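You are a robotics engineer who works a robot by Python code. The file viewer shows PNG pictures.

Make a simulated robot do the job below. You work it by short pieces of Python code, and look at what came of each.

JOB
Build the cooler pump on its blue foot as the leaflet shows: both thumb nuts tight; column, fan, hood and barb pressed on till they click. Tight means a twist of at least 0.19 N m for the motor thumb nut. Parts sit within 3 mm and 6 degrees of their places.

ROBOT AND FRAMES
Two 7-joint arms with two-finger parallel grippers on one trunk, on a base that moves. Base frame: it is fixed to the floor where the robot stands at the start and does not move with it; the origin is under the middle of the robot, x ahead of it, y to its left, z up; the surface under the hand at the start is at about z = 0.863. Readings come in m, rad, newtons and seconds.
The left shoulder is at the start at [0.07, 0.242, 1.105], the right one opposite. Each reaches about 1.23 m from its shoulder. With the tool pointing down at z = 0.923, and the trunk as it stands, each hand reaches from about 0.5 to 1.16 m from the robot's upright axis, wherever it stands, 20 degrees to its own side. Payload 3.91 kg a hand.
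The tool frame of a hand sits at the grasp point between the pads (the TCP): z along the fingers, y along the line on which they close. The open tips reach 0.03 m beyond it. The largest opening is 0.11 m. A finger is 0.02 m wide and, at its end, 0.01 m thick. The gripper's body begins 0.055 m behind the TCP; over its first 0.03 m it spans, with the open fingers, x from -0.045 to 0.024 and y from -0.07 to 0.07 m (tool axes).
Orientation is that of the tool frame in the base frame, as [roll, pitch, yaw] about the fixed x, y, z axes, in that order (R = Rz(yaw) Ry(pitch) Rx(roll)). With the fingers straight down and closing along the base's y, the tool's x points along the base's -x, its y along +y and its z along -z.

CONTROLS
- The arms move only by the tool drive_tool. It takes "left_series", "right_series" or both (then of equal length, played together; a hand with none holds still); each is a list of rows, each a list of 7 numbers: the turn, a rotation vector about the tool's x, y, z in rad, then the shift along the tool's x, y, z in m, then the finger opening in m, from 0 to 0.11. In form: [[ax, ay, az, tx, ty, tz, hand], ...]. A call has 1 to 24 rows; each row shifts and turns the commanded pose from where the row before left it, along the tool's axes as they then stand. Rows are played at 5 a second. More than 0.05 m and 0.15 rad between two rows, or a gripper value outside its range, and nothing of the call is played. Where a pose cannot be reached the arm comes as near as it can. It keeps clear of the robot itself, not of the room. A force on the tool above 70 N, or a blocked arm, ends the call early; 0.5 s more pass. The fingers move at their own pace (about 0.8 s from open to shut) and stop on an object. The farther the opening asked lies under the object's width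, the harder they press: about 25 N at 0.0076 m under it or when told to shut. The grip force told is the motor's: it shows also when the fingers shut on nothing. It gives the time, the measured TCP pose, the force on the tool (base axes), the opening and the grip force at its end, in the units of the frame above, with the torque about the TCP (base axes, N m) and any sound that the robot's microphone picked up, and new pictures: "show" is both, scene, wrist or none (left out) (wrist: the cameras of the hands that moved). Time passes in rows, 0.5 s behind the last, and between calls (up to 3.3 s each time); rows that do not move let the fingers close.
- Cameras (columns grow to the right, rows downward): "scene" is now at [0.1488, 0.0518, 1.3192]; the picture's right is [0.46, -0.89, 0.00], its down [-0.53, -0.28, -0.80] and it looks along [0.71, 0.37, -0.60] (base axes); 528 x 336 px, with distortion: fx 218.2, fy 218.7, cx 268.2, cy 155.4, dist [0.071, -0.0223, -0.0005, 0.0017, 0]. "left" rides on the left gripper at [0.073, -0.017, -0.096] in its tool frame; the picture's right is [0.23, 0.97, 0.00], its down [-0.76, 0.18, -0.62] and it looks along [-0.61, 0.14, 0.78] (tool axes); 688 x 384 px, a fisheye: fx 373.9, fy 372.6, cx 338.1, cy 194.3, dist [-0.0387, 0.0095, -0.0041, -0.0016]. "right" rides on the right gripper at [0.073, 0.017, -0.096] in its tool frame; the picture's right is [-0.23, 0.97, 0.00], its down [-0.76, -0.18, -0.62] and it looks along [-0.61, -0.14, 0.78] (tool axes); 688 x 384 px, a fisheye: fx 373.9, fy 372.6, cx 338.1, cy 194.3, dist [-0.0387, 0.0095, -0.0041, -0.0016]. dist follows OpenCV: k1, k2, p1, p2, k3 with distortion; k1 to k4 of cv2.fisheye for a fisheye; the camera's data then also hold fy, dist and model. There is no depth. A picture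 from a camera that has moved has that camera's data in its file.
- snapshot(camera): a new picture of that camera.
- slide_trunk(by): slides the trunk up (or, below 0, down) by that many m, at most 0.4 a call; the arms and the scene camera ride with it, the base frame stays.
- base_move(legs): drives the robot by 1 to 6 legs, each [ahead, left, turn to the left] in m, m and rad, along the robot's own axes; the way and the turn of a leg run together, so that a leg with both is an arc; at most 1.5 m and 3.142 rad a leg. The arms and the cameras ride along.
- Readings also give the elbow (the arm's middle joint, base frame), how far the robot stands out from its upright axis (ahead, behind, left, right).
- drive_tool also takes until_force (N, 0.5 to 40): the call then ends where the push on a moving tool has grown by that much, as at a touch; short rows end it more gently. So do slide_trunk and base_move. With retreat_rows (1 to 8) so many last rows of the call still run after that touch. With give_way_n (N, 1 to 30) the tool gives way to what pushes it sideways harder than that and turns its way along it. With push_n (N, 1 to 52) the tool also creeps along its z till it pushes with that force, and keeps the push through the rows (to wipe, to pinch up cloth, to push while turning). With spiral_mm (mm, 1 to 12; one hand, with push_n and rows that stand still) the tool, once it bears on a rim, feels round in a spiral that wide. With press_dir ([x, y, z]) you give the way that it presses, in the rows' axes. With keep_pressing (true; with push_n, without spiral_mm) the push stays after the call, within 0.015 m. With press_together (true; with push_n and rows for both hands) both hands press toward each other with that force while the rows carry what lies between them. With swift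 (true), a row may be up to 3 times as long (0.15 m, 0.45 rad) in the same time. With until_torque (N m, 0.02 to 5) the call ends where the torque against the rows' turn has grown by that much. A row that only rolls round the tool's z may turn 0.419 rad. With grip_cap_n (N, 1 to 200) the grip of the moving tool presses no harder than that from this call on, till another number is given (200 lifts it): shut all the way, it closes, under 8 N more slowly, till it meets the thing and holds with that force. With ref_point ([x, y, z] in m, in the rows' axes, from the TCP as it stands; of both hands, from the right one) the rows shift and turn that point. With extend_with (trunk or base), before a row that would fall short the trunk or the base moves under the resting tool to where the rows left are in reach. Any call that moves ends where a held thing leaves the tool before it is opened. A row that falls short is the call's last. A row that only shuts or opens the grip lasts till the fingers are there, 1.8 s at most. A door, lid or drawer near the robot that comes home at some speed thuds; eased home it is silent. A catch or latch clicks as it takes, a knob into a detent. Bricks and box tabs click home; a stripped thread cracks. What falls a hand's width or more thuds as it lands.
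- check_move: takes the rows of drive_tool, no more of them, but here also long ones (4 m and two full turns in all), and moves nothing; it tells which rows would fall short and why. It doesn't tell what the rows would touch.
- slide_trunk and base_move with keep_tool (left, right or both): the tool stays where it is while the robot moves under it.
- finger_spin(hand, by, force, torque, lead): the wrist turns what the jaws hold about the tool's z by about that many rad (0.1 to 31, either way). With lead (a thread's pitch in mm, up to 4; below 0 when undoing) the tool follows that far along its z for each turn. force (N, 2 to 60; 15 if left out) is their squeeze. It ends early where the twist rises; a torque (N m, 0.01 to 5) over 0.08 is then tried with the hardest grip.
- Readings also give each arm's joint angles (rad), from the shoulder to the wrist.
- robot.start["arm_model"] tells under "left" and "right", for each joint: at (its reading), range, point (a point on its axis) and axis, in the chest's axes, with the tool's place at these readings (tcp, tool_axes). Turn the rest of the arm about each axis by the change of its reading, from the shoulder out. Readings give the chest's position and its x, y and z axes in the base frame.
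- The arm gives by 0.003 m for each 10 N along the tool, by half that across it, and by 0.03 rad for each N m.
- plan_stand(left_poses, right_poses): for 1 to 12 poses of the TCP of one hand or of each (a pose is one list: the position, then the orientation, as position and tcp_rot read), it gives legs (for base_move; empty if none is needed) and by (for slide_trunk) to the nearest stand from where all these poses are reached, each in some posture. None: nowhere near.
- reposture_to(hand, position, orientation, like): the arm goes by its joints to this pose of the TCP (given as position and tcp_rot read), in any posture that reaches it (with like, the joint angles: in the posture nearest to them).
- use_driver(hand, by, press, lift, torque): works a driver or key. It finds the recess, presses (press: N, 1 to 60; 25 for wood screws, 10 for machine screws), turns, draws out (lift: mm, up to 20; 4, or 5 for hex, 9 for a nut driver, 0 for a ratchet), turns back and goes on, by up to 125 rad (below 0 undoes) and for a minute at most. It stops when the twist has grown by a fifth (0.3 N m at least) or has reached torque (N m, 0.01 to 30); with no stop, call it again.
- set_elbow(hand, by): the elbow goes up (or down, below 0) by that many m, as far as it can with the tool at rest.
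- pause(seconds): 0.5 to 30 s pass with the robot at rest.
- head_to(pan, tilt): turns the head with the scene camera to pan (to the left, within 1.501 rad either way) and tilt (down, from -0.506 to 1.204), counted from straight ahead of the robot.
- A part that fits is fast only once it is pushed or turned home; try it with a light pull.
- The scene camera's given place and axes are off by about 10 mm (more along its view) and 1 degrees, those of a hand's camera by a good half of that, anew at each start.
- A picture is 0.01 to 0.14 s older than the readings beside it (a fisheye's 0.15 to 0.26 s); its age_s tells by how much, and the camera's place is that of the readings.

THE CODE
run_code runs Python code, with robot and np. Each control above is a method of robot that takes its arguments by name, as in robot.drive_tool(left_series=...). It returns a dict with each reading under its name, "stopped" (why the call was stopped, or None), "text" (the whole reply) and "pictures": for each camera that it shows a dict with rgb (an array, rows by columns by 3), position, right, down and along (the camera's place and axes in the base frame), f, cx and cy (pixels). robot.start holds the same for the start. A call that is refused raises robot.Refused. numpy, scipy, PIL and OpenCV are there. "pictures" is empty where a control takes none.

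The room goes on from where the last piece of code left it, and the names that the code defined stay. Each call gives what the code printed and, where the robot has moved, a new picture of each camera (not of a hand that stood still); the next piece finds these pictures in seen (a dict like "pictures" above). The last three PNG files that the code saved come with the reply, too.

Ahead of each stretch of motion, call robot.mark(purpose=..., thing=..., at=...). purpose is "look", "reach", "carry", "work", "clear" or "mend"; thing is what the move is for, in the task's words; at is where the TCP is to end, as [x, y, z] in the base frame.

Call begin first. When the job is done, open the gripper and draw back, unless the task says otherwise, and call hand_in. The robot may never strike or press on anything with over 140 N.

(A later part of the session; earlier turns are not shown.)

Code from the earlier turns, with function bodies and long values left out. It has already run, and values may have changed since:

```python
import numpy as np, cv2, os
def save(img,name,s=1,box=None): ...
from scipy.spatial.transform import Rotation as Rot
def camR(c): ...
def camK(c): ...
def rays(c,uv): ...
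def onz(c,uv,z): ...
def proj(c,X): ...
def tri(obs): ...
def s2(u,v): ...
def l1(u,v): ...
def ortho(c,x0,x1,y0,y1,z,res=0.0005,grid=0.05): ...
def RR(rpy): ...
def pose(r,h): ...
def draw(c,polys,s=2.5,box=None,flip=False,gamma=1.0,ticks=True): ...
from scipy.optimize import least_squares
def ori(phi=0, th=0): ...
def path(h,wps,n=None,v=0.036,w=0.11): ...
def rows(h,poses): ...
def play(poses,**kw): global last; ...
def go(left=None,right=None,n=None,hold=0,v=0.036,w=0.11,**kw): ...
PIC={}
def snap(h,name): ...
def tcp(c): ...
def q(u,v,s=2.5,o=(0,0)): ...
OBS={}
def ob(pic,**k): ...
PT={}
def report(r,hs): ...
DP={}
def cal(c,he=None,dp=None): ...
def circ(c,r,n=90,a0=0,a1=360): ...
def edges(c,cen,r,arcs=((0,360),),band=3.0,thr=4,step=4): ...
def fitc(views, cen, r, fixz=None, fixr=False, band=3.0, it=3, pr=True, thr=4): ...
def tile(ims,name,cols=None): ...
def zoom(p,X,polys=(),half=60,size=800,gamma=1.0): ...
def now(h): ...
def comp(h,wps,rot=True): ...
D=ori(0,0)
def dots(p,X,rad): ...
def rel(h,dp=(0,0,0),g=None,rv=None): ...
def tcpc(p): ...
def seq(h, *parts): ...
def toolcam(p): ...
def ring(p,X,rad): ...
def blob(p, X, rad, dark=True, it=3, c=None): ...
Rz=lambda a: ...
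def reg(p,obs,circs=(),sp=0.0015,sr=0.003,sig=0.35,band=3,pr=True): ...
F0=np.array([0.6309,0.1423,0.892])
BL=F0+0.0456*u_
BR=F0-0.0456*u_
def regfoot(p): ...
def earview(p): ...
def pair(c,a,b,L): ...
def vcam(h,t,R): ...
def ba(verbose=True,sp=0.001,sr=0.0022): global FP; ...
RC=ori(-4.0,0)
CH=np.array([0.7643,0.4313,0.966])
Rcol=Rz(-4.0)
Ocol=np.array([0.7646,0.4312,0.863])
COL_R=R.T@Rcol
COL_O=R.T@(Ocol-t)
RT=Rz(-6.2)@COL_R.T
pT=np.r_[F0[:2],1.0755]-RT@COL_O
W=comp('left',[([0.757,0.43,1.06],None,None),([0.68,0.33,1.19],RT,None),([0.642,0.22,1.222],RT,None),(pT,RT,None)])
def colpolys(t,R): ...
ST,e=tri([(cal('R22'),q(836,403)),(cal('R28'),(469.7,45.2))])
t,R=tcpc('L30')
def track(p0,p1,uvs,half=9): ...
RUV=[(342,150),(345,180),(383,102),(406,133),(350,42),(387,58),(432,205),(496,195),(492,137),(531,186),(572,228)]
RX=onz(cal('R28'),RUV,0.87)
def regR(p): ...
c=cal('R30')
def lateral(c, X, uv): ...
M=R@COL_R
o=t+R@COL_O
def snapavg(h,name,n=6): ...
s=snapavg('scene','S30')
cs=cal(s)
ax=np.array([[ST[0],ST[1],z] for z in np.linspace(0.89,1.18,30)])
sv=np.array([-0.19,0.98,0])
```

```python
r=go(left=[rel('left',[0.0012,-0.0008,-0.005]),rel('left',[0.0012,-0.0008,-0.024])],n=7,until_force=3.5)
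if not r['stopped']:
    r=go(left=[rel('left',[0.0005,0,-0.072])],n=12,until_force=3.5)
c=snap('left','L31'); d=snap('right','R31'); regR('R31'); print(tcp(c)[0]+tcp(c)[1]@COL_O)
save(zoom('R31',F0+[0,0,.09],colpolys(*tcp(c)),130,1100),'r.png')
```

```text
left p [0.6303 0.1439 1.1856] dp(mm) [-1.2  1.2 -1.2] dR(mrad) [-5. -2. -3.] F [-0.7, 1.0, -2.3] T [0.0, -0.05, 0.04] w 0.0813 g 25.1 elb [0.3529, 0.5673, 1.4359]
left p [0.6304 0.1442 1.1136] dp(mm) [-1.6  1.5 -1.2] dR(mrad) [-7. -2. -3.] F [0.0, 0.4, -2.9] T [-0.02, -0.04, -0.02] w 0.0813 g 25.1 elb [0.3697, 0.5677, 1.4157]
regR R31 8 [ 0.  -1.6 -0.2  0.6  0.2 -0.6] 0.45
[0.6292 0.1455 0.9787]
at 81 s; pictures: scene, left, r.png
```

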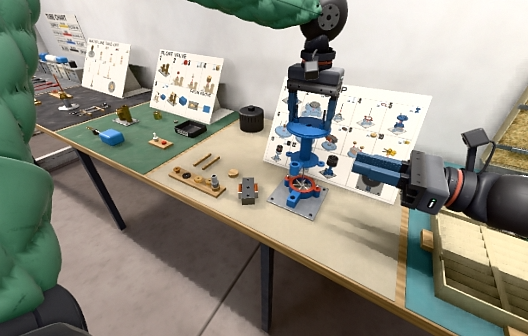

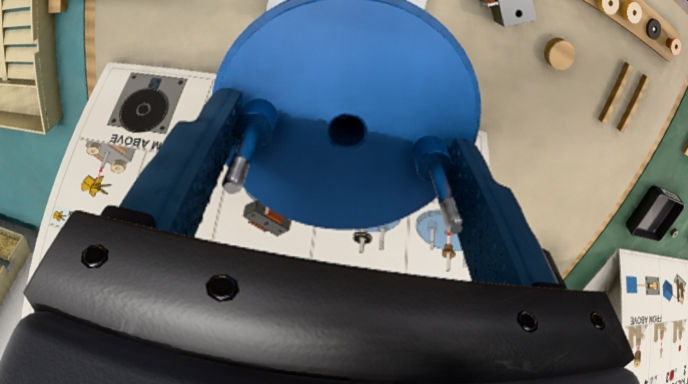

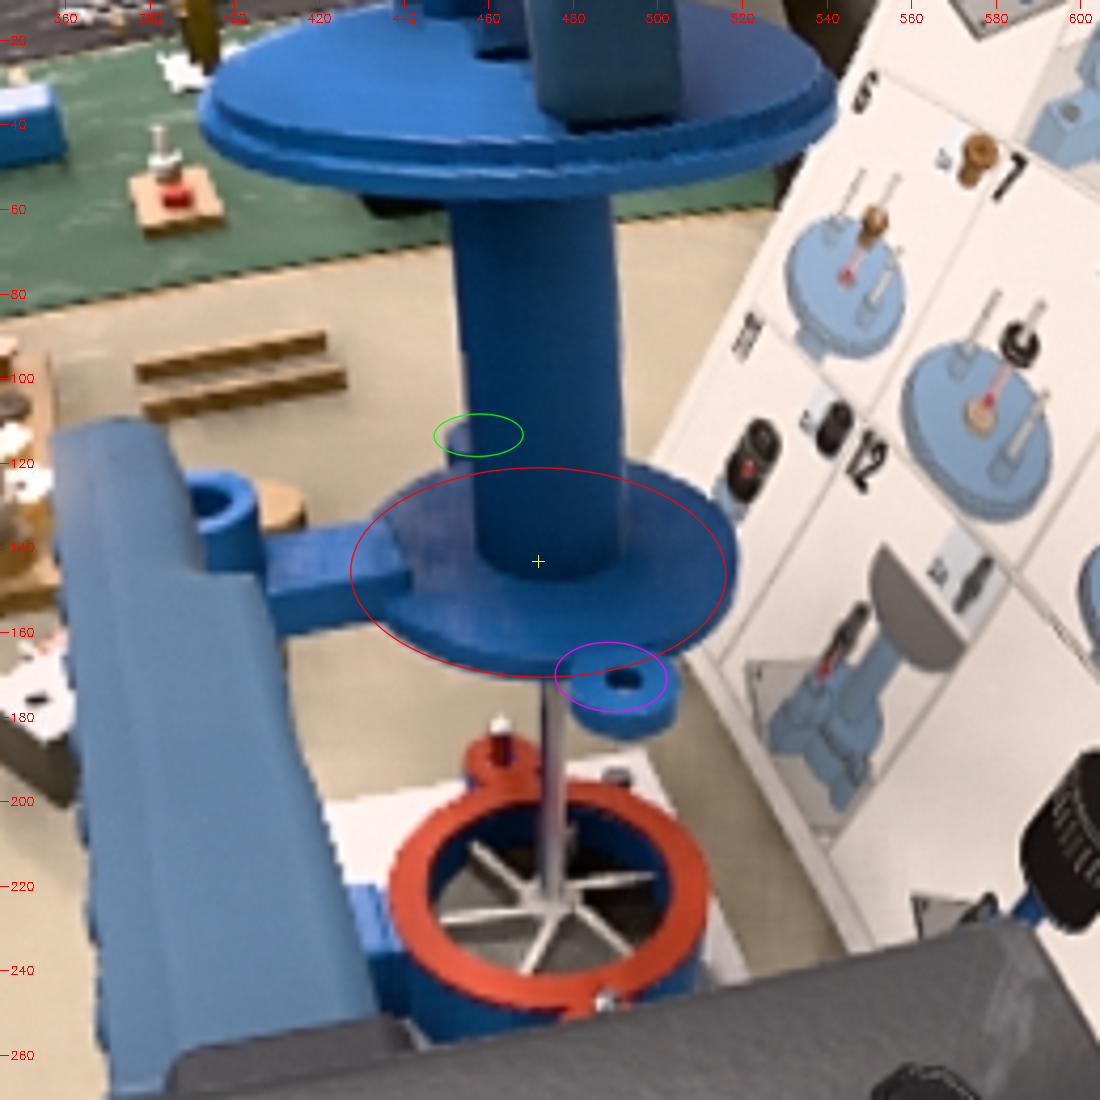

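```python
r=go(left=[rel('left',[0,-0.0008,-0.0695])],n=7,hold=2)
c=snap('left','L32'); d=snapavg('right','R32',3); regR('R32'); print(tcp(c)[0]+tcp(c)[1]@COL_O)
s=snapavg('scene','S32')
save(draw(cal(c),[PT[n] for n in('mot_far','mot_c','bush','nut1','leafL','leafR')]+[ST]),'l.png')
pins=[[b+[0,0,.0115],b+[0,0,.022]] for b in(BL,BR)]
tile([zoom('R32',F0+[0,0,.02],pins,55,900,0.8),zoom('S32',F0+[-0.02,0,.02],pins+[[PT['foot_out'],PT['foot_out']+[0,0,.04]]],28,900,0.8)],'a.png')
```

```text
left p [0.6302 0.1434 1.0448] dp(mm) [-1.8  1.5 -0.5] dR(mrad) [-5. -2. -3.] F [-0.6, 0.3, -2.2] T [-0.04, 0.0, -0.01] w 0.0813 g 25.0 elb [0.3954, 0.5675, 1.3941]
   stopped: None {'left_mean force': [-0.21, -0.13, -1.73], 'right_mean force': [-0.16, 0.04, -0.14]}
regR R32 7 [-0.  -1.6 -0.   0.5  0.  -0.3] 0.38
[0.6309 0.1423 0.9114]
at 83 s; pictures: scene, left, l.png, a.png
```

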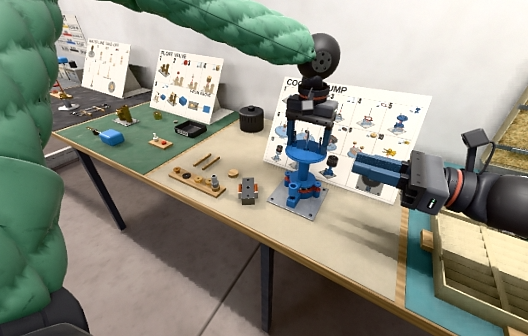

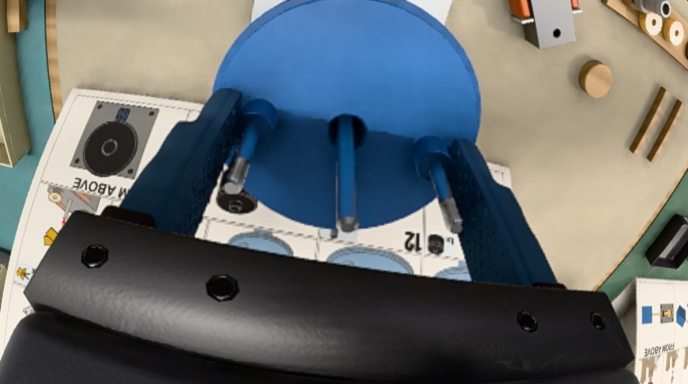

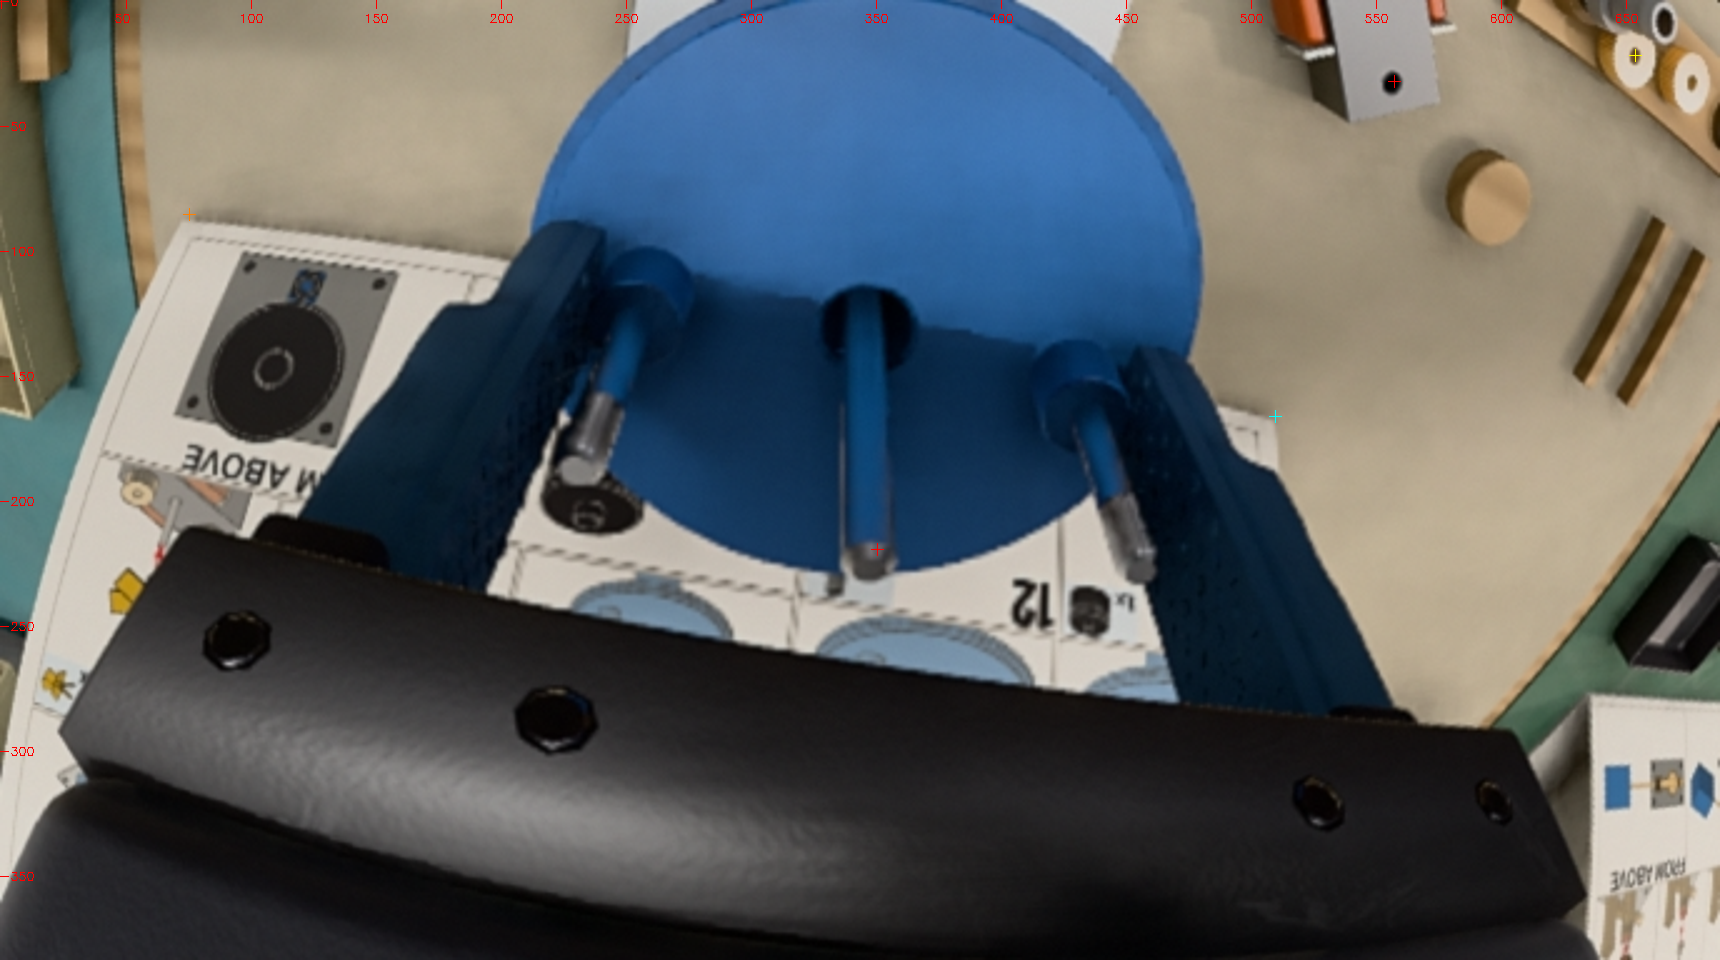

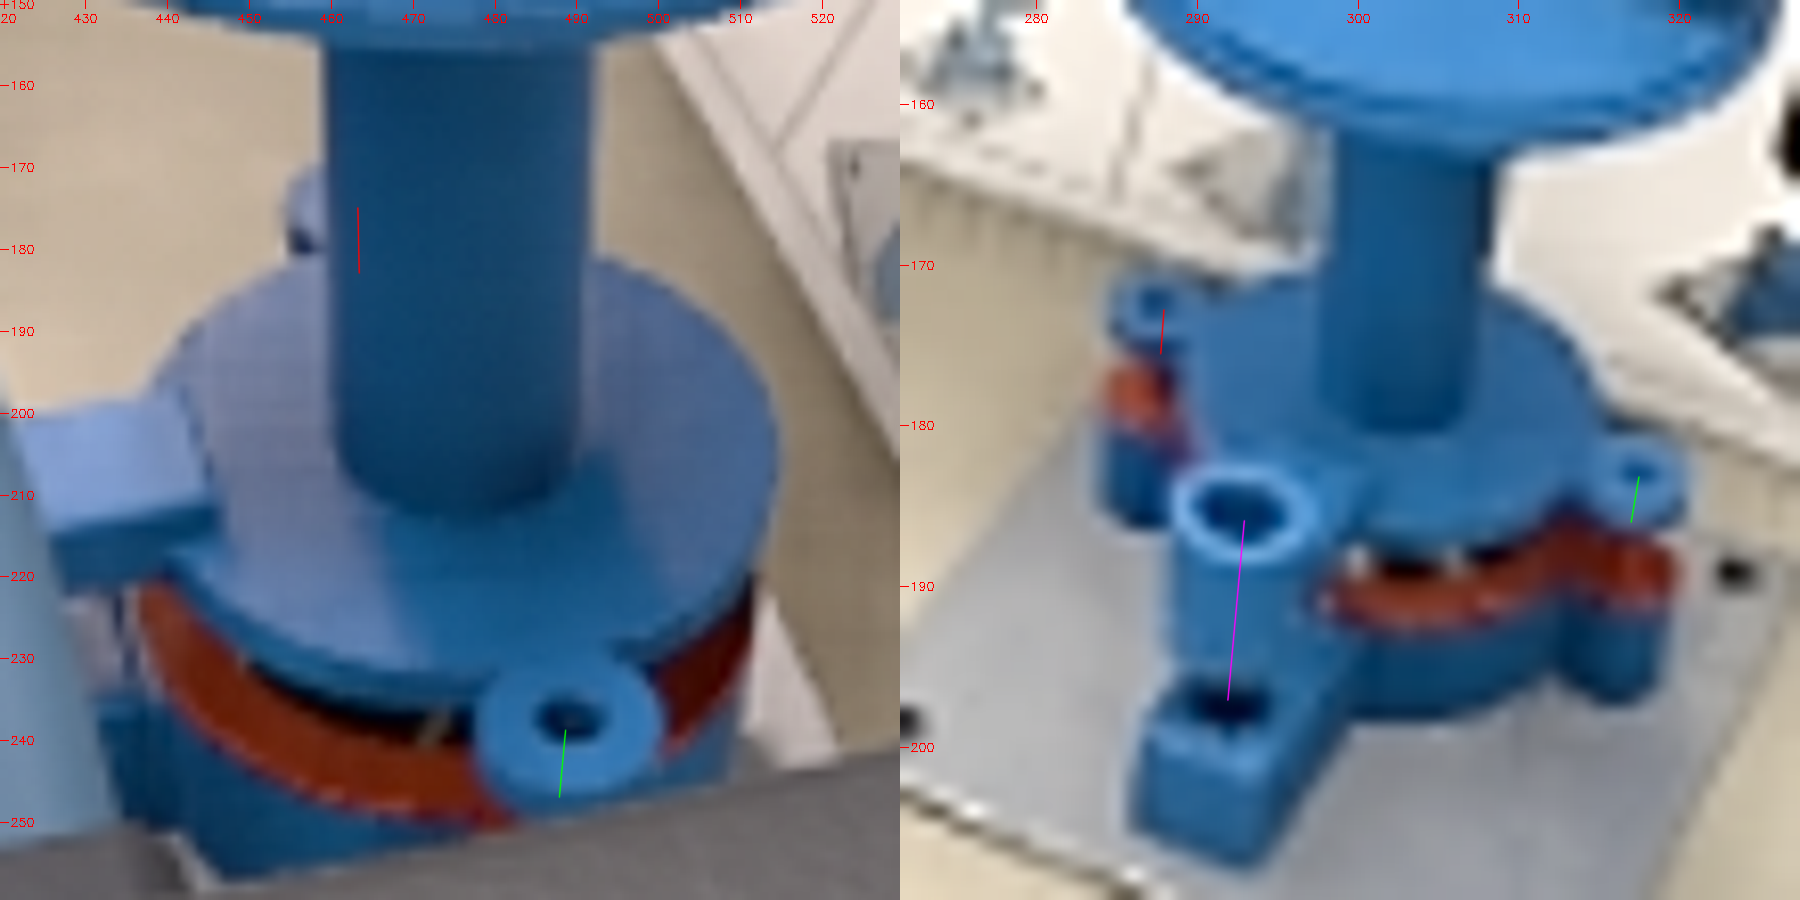

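```python
r=go(left=[rel('left',[-0.0003,-0.0004,-0.003]),rel('left',[-0.0003,-0.0004,-0.019])],n=8,until_force=5)
c=snap('left','L33'); d=snapavg('right','R33',3); regR('R33'); print(tcp(c)[0]+tcp(c)[1]@COL_O)
s=snapavg('scene','S33')
tile([zoom('R33',F0+[0,0,.02],pins+[circ(BR+[0,0,.0065],.0099)],55,900,0.8),zoom('S33',F0+[-0.02,0,.02],pins+[[PT['foot_out'],PT['foot_out']+[0,0,.04]]],28,900,0.8)],'a.png')
```

```text
left p [0.631  0.1422 1.0294] dp(mm) [-0.7  0.7  3.1] dR(mrad) [-7. -2. -4.] F [0.6, -3.0, -4.8] T [-0.1, -0.01, 0.04] w 0.0813 g 25.0 elb [0.4003, 0.5661, 1.3904]
   stopped: stopped in row 7 (left hand): the force on the tool changed by as much as was asked; the commanded pose now lies on the row's line, as far along as the tool got {'heard': 'snap', 'stopped in row 7 (left hand)': "the force on the tool changed by as much as was asked; the commanded pose now lies on the row's line, as far along as the tool got"}
regR R33 7 [ 0.1 -1.9 -0.4  0.7 -0.1 -0.6] 0.52
[0.6289 0.1423 0.8958]
at 84 s; pictures: scene, left, a.png
```

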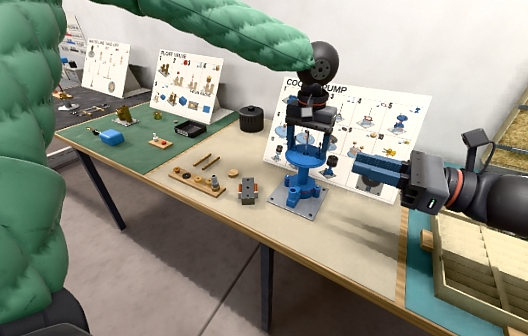

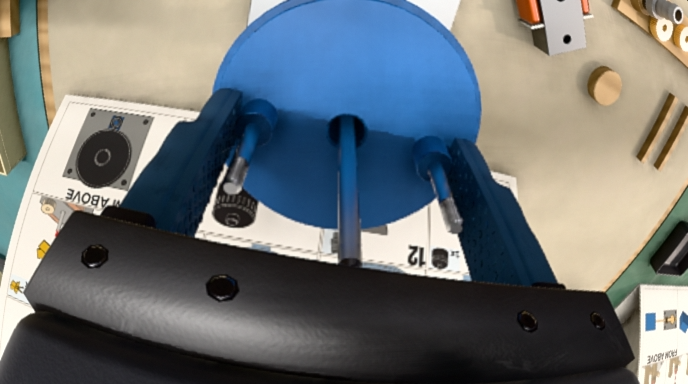

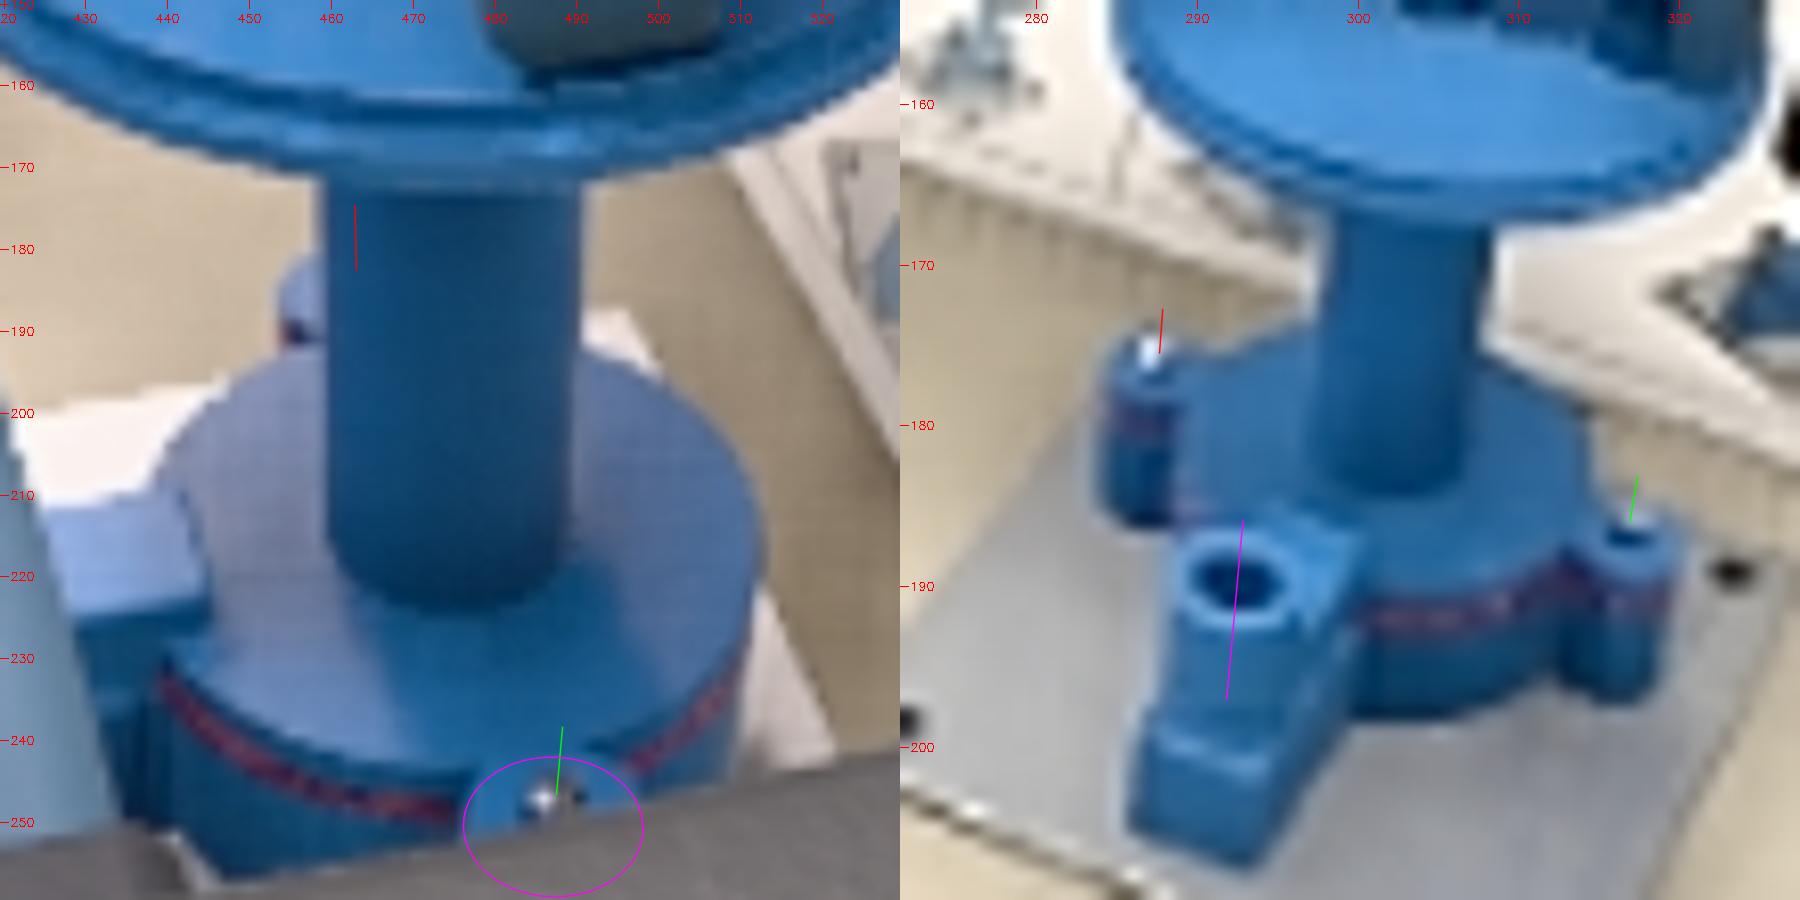

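```python
robot.mark(purpose='work',thing='column',at=[0.631,0.142,1.029])
r=play(seq('left',('m',[rel('left',[0,-0.0004,-0.0045])],2),('h',2)))
r=play(seq('left',('m',[rel('left',[0,0,0.005])],2),('h',3)))
```

```text
left p [0.631  0.1421 1.0294] dp(mm) [0.  0.3 4.5] dR(mrad) [0. 0. 0.] F [-3.1, -0.3, 8.2] T [-0.05, 0.08, -0.08] w 0.0813 g 24.7 elb [0.4026, 0.5609, 1.3923]
   stopped: None {'left_mean force': [-2.62, -0.46, 8.09], 'right_mean force': [0.2, 0.0, -0.06]}
left p [0.631  0.1422 1.0294] dp(mm) [ 0.   0.4 -0.5] dR(mrad) [-1.  2. -0.] F [-1.7, -3.2, -4.7] T [-0.11, 0.01, -0.05] w 0.0813 g 24.3 elb [0.3963, 0.5652, 1.3905]
   stopped: None {'left_mean force': [-1.73, -3.52, -4.41], 'right_mean force': [-0.26, -0.28, 0.43]}
at 86 s; pictures: scene
```

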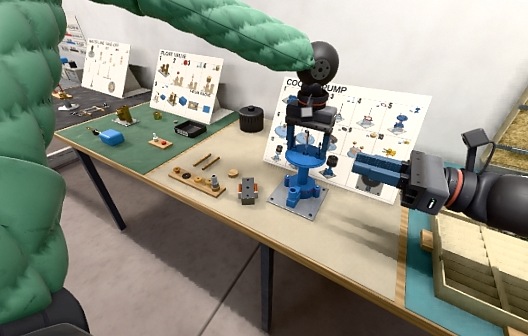

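```python
robot.mark(purpose='clear',thing='column',at=[0.625,0.145,1.115])
r=play(seq('left',('g',0.093),('m',[rel('left',[-0.008,0.004,0.088],0.09)],4),('h',1)))
c=snap('left','L34'); d=snapavg('right','R34',3); regR('R34')
robot.mark(purpose='reach',thing='bushing',at=[0.542,0.533,0.914])
W=comp('left',[([0.60,0.25,1.11],D,0.07),([0.545,0.51,1.0],D,0.045),([0.5419,0.5331,0.94],D,0.04)])
tx=robot.check_move(left_series=rows('left',path('left',W)))['text']; print(tx); assert 'every row' in tx
r=go(left=W,hold=2)
e=snap('left','L35')
save(draw(cal(c),[ST]),'l.png'); save(zoom('R34',F0+[0,0,.13],[ST],80,1000),'r.png'); save(draw(cal(e),[PT['bush'],PT['sling']]),'a.png')
```

```text
left p [0.6222 0.1455 1.1211] dp(mm) [-0.8 -0.3  3.2] dR(mrad) [ 5. -5.  2.] F [0.9, -0.4, -0.1] T [0.0, 0.01, 0.03] w 0.0903 g 0.1 elb [0.3653, 0.5711, 1.4185]
regR R34 7 [ 0.1 -1.5 -0.2  0.6  0.2 -0.5] 0.43
every row is in reach
left p [0.5422 0.5354 0.9407] dp(mm) [-0.9  2.8  3. ] dR(mrad) [1. 3. 1.] F [-0.8, -0.4, 0.5] T [-0.03, 0.01, -0.01] w 0.0394 g 0.0 elb [0.1042, 0.7849, 1.0993]
   stopped: None {'left_mean force': [-0.04, 0.19, -0.2], 'right_mean force': [-0.06, -0.12, 0.02]}
at 93 s; pictures: scene, right, left, l.png, r.png, a.png
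```

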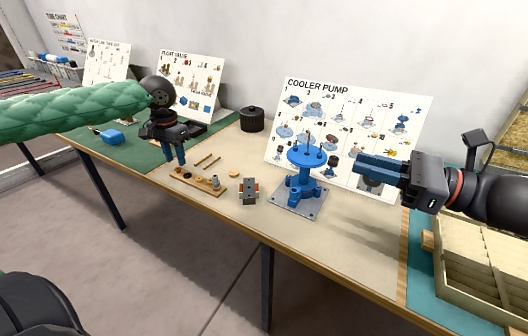

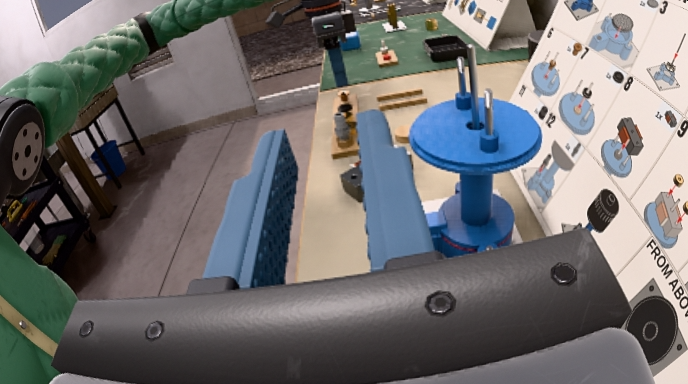

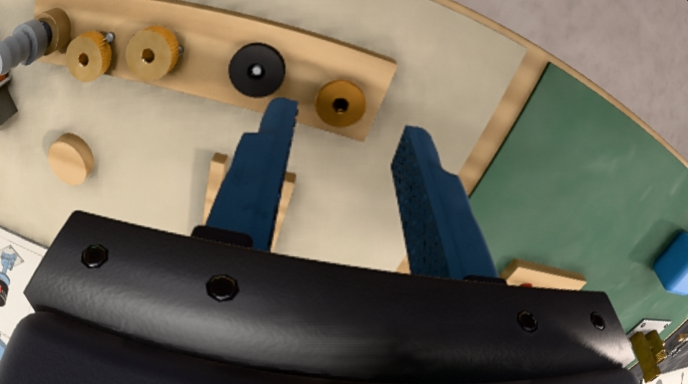

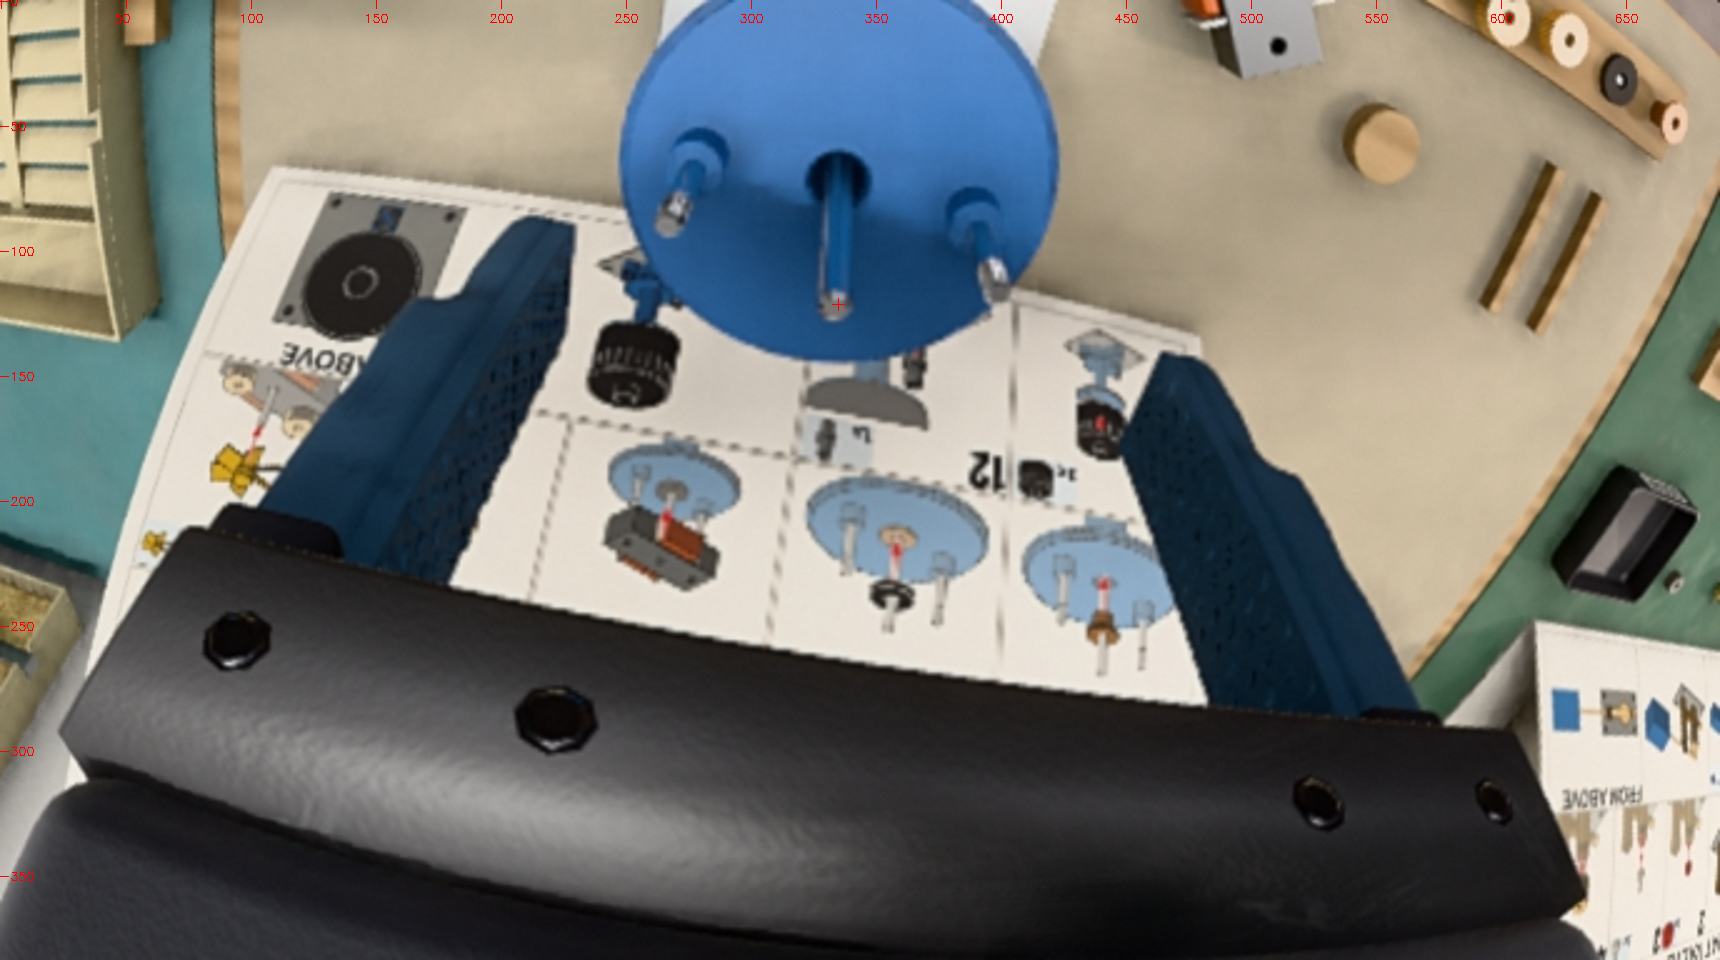

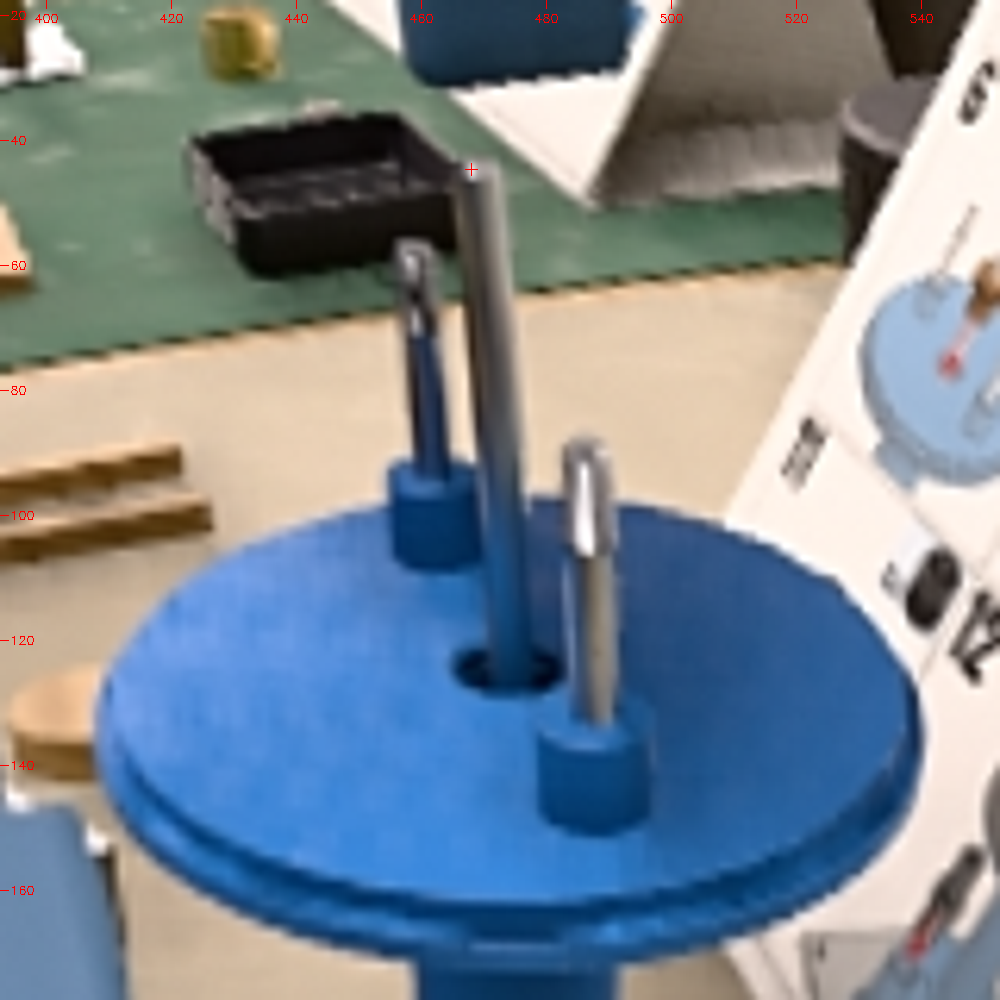

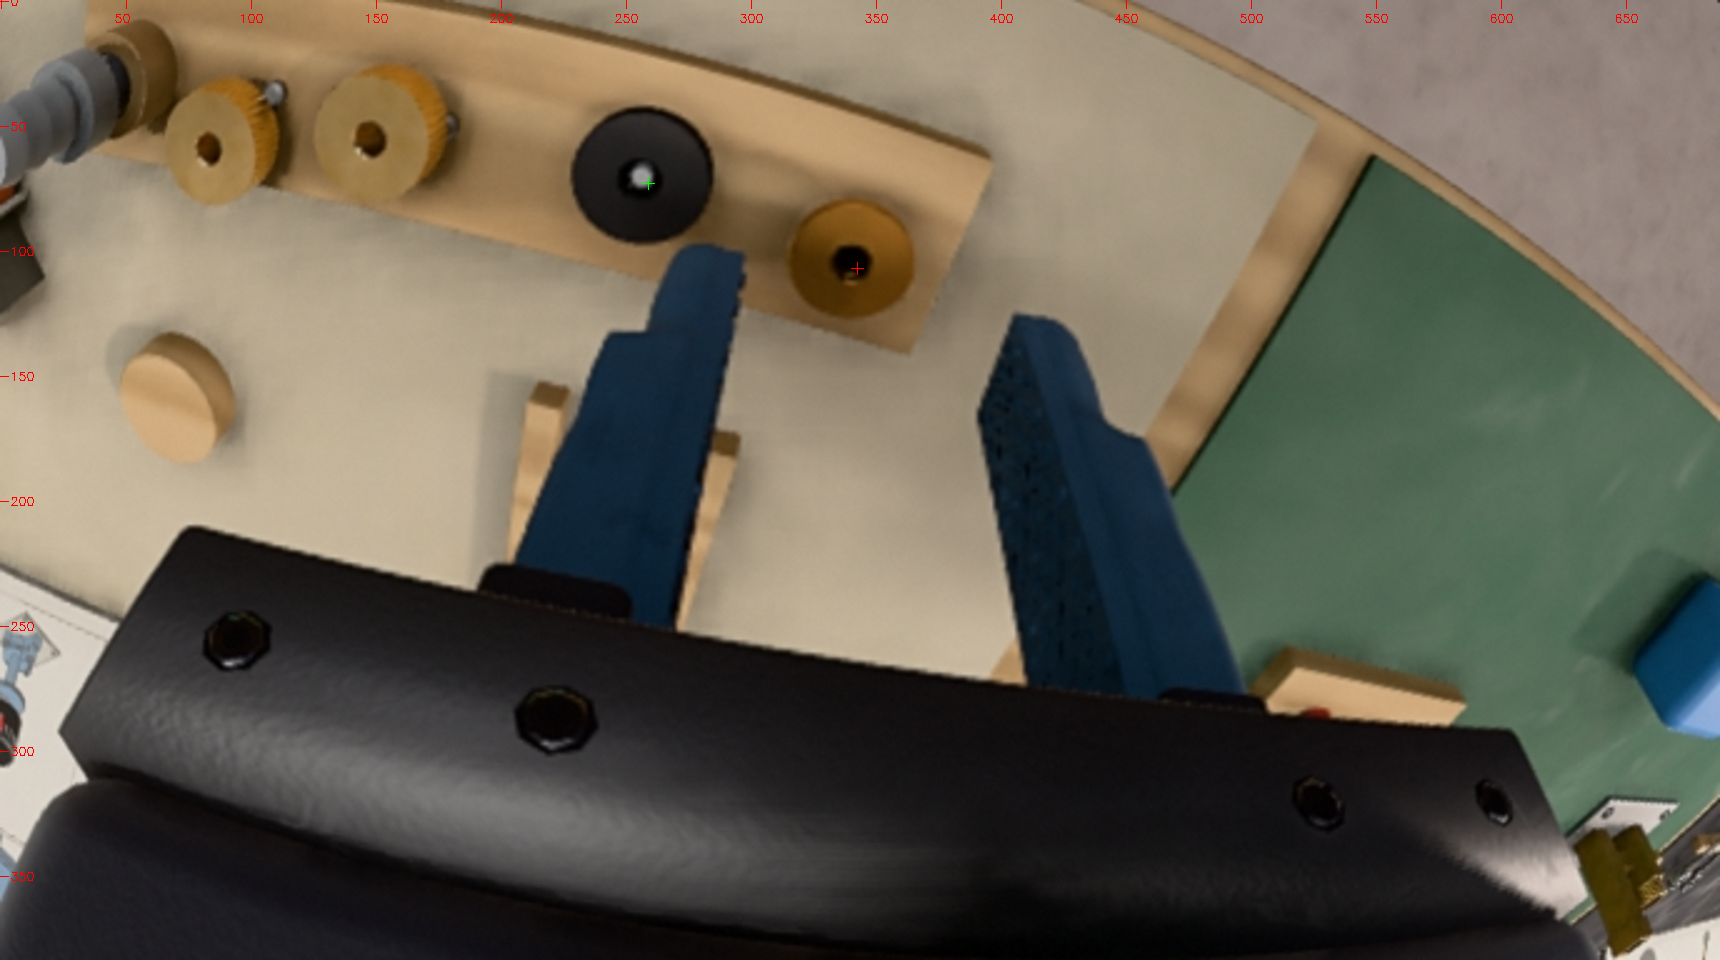

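```python
ob('L34',shaft2=q(833,308),sR=q(669,224),sL=q(995,291),hole2=q(838,181),mot_far=q(1278,46),nut2=q(1569,40),nut1=q(1509,17),sling=q(1620,79),bush=q(1675,123),leafR=q(273,166),leafL=q(1200,335),mot_c1=q(1243,80))
ob('R34',shaft2=(469.1,44.9),sR=(486.4,89.0),sL=(458.7,57.0),hole2=(473.9,124.7))
for n in('pl_FL','pinL','pinR','leafL','bush','barb','mot_near'): OBS[n]['R34']=OBS[n]['R28']+proj(cal('R34'),PT[n])-proj(cal('R28'),PT[n])
ob('L35',bush=q(851,264),sling=q(641,176),nut2=q(370,140),nut1=q(208,149),bd_c=q(910,354))
ba()
t,R=tcpc('L35'); print(t,Rot.from_matrix(R@D.T).as_rotvec())
bu=fitc([('L35',((-80,80),)),('L3',((0,130),)),('L4',((20,160),)),('L12',((20,160),))],PT['bush'],0.0105); bu1=fitc([('L35',((-100,100),))],bu[:3],bu[3]); fitc(['L35'],bu[:3],0.0035)
sl=fitc([('L35',((-140,20),)),('L3',((0,130),)),('L4',((20,160),)),('L5',((20,160),))],PT['sling']+[0,0,.001],0.0125)
n2=fitc([('L35',((-140,30),)),('L3',((-20,130),)),('L2',((-110,50),)),('L12',((20,160),))],PT['nut2'],0.0125)
n1=fitc([('L35',((-140,30),)),('L3',((-40,110),)),('L2',((-110,50),)),('L12',((0,120),))],PT['nut1'],0.0125)
tile([zoom('L4',bu[:3],[circ(bu[:3],bu[3])],35,600),zoom('L5',sl[:3],[circ(sl[:3],sl[3])],35,600),zoom('L35',n2[:3],[circ(n2[:3],n2[3])],40,600),zoom('L35',n1[:3],[circ(n1[:3],n1[3])],40,600),zoom('R28',bu[:3],[],25,600),zoom('R23',n1[:3],[],40,600)],'a.png',3)
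```

```text
{'left': array([-0.0065, -0.0013,  0.0032,  0.0014, -0.0036, -0.0029]), 'right': array([-0.0023,  0.003 ,  0.0022, -0.0024,  0.0102,  0.0018]), 'scene': array([-0.002 ,  0.0178, -0.0061, -0.0277,  0.012 , -0.0081])} [0.0095 0.0306 0.0008]
cost 193.2440875705655
L1 [-0.7  0.3  0.9 -0.8 -0.5  0.9]
L10 [-0.4  0.7  0.  -0.2  0.2  2.1]
L12 [-0.4 -0.3  0.3  1.1  0.7 -0.5]
L15 [-0.3  0.8  0.1 -1.2  2.  -0.8]
L2 [ 0.3  1.1 -1.  -0.3  1.   0.3]
L28 [ 0.8 -1.3 -0.5  1.1 -2.4  0.7]
L3 [ 0.8 -0.7  0.3  1.9 -1.8  1.2]
L34 [ 0.2  0.7 -0.2  0.5  0.8 -3.2]
L35 [ 1.4  1.1 -1.9  0.1 -0.2  0.7]
L4 [-0.3 -0.1  3.1  0.8 -0.4 -0.4]
L5 [ 1.5 -0.3 -1.5 -0.3 -1.2 -1.6]
L6 [-0.5 -1.  -0.7 -0.6  1.2 -2.7]
R1 [ 0.6  0.9 -1.1  1.9 -0.9 -5.2]
R15 [ 0.6  0.4 -0.1  0.4 -0.4 -1.6]
R2 [ 0.7  1.3 -1.3  0.5 -0.2  2.7]
R22 [-0.4 -0.1  0.6 -1.3 -0.6  1.1]
R23 [ 0.7 -1.2  0.3 -1.2 -2.3  3.9]
R28 [ 1.7 -0.7 -0.8 -1.   0.2  0.9]
R3 [ 0.7 -1.2  0.2 -0.5 -1.2 -1.8]
R34 [ 1.5 -2.3 -1.  -0.7 -0.2  0.1]
S2 [ 0.  0. -0. -0.  0.  0.]
shaft_top [0.6168 0.5499 1.0475] []
str_c [0.6149 0.3717 0.8776] []
col_hole [0.7639 0.4312 0.9667] []
col_sock [0.697  0.4361 0.8894] [('R22', [0.1, -1.1]), ('R23', [-1.0, 0.8])]
col_earR [0.7615 0.3846 0.8683] [('R22', [-1.0, 1.7])]
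mot_far [0.5859 0.2982 0.8879] []
leafL [0.7237 0.3129 0.8676] []
red [0.6604 0.7097 0.8801] [('L4', [-0.4, 0.8])]
pl_FL [0.6728 0.1958 0.8694] []
studR [0.763  0.3972 1.0101] []
pl_NL [0.5599 0.2079 0.8687] []
pl_NR [0.5483 0.0929 0.8688] []
pl_FR [0.6605 0.0811 0.8695] []
mot_c [0.5561 0.2824 0.8876] []
foot_out [0.5637 0.1496 0.8946] []
pinR [0.626  0.0966 0.9041] [('L2', [-0.7, 0.8]), ('R28', [0.8, 0.2])]
pinL [0.636  0.1883 0.904 ] []
barb [0.5249 0.3735 0.9214] []
nut1 [0.5377 0.404  0.8845] []
nut2 [0.5334 0.4426 0.8841] []
sling [0.5374 0.4929 0.8747] []
bush [0.5418 0.5328 0.886 ] []
gas_N [0.5416 0.0004 0.8637] []
gas_F [ 0.6171 -0.0499  0.8646] []
leafR [ 0.6807 -0.1027  0.8671] []
col_earL [0.7682 0.4777 0.868 ] []
pl_cFL [0.6849 0.2065 0.8681] [('L3', [0.8, -0.1]), ('L6', [-1.6, -0.0]), ('R2', [-0.4, -1.2]), ('R28', [-1.5, -0.9])]
mot_c1 [0.6026 0.2875 0.8881] [('L6', [-0.8, 0.0])]
bd_c [0.5643 0.55   0.8721] [('L3', [1.0, -0.3])]
st1 [0.5931 0.4748 0.8702] []
st2 [0.5973 0.515  0.8716] [('L3', [-0.1, 1.1])]
mot_near [0.5256 0.2679 0.8863] []
pl_cNL [0.5499 0.2209 0.8672] []
pl_cFR [0.6752 0.0669 0.8602] []
studL [0.7675 0.4653 1.0099] []
fan [0.9566 0.3501 0.8751] []
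hood [0.947  0.4742 0.9677] []
grey [0.8436 0.8239 0.8688] []
shaft2 [0.6305 0.1422 1.065 ] []
sR [0.6266 0.109  1.0438] []
sL [0.6332 0.175  1.0444] []
hole2 [0.6305 0.1424 0.9981] []
fing None [('L1', [-0.2, 1.0]), ('L10', [0.9, -0.5]), ('L11', [0.1, -1.6]), ('L3', [-0.7, 1.7]), ('L3', [-1.0, -0.0]), ('R1', [0.2, 0.9]), ('R15', [-0.3, 0.8]), ('R28', [-0.6, -1.0]), ('R28', [-1.5, 0.4])]
[0.5428 0.5355 0.9404] [-0.0015  0.0051 -0.0037]
['L35', 'L3', 'L4', 'L12'] [541.73 532.75 886.43  10.62] n [40, 33, 29, 12] med 0.1
['L35'] [541.51 532.76 886.43  10.76] n [50] med 0.07
['L35'] [541.31 532.69 886.43   3.42] n [90] med 0.04
['L35', 'L3', 'L4', 'L5'] [537.47 492.85 876.28  12.78] n [40, 33, 35, 35] med 0.09
['L35', 'L3', 'L2', 'L12'] [533.2  442.59 884.75  12.08] n [21, 38, 40, 35] med 0.14
['L35', 'L3', 'L2', 'L12'] [537.69 404.03 884.5   12.34] n [36, 35, 40, 30] med 0.14
at 93 s; pictures: a.png
```

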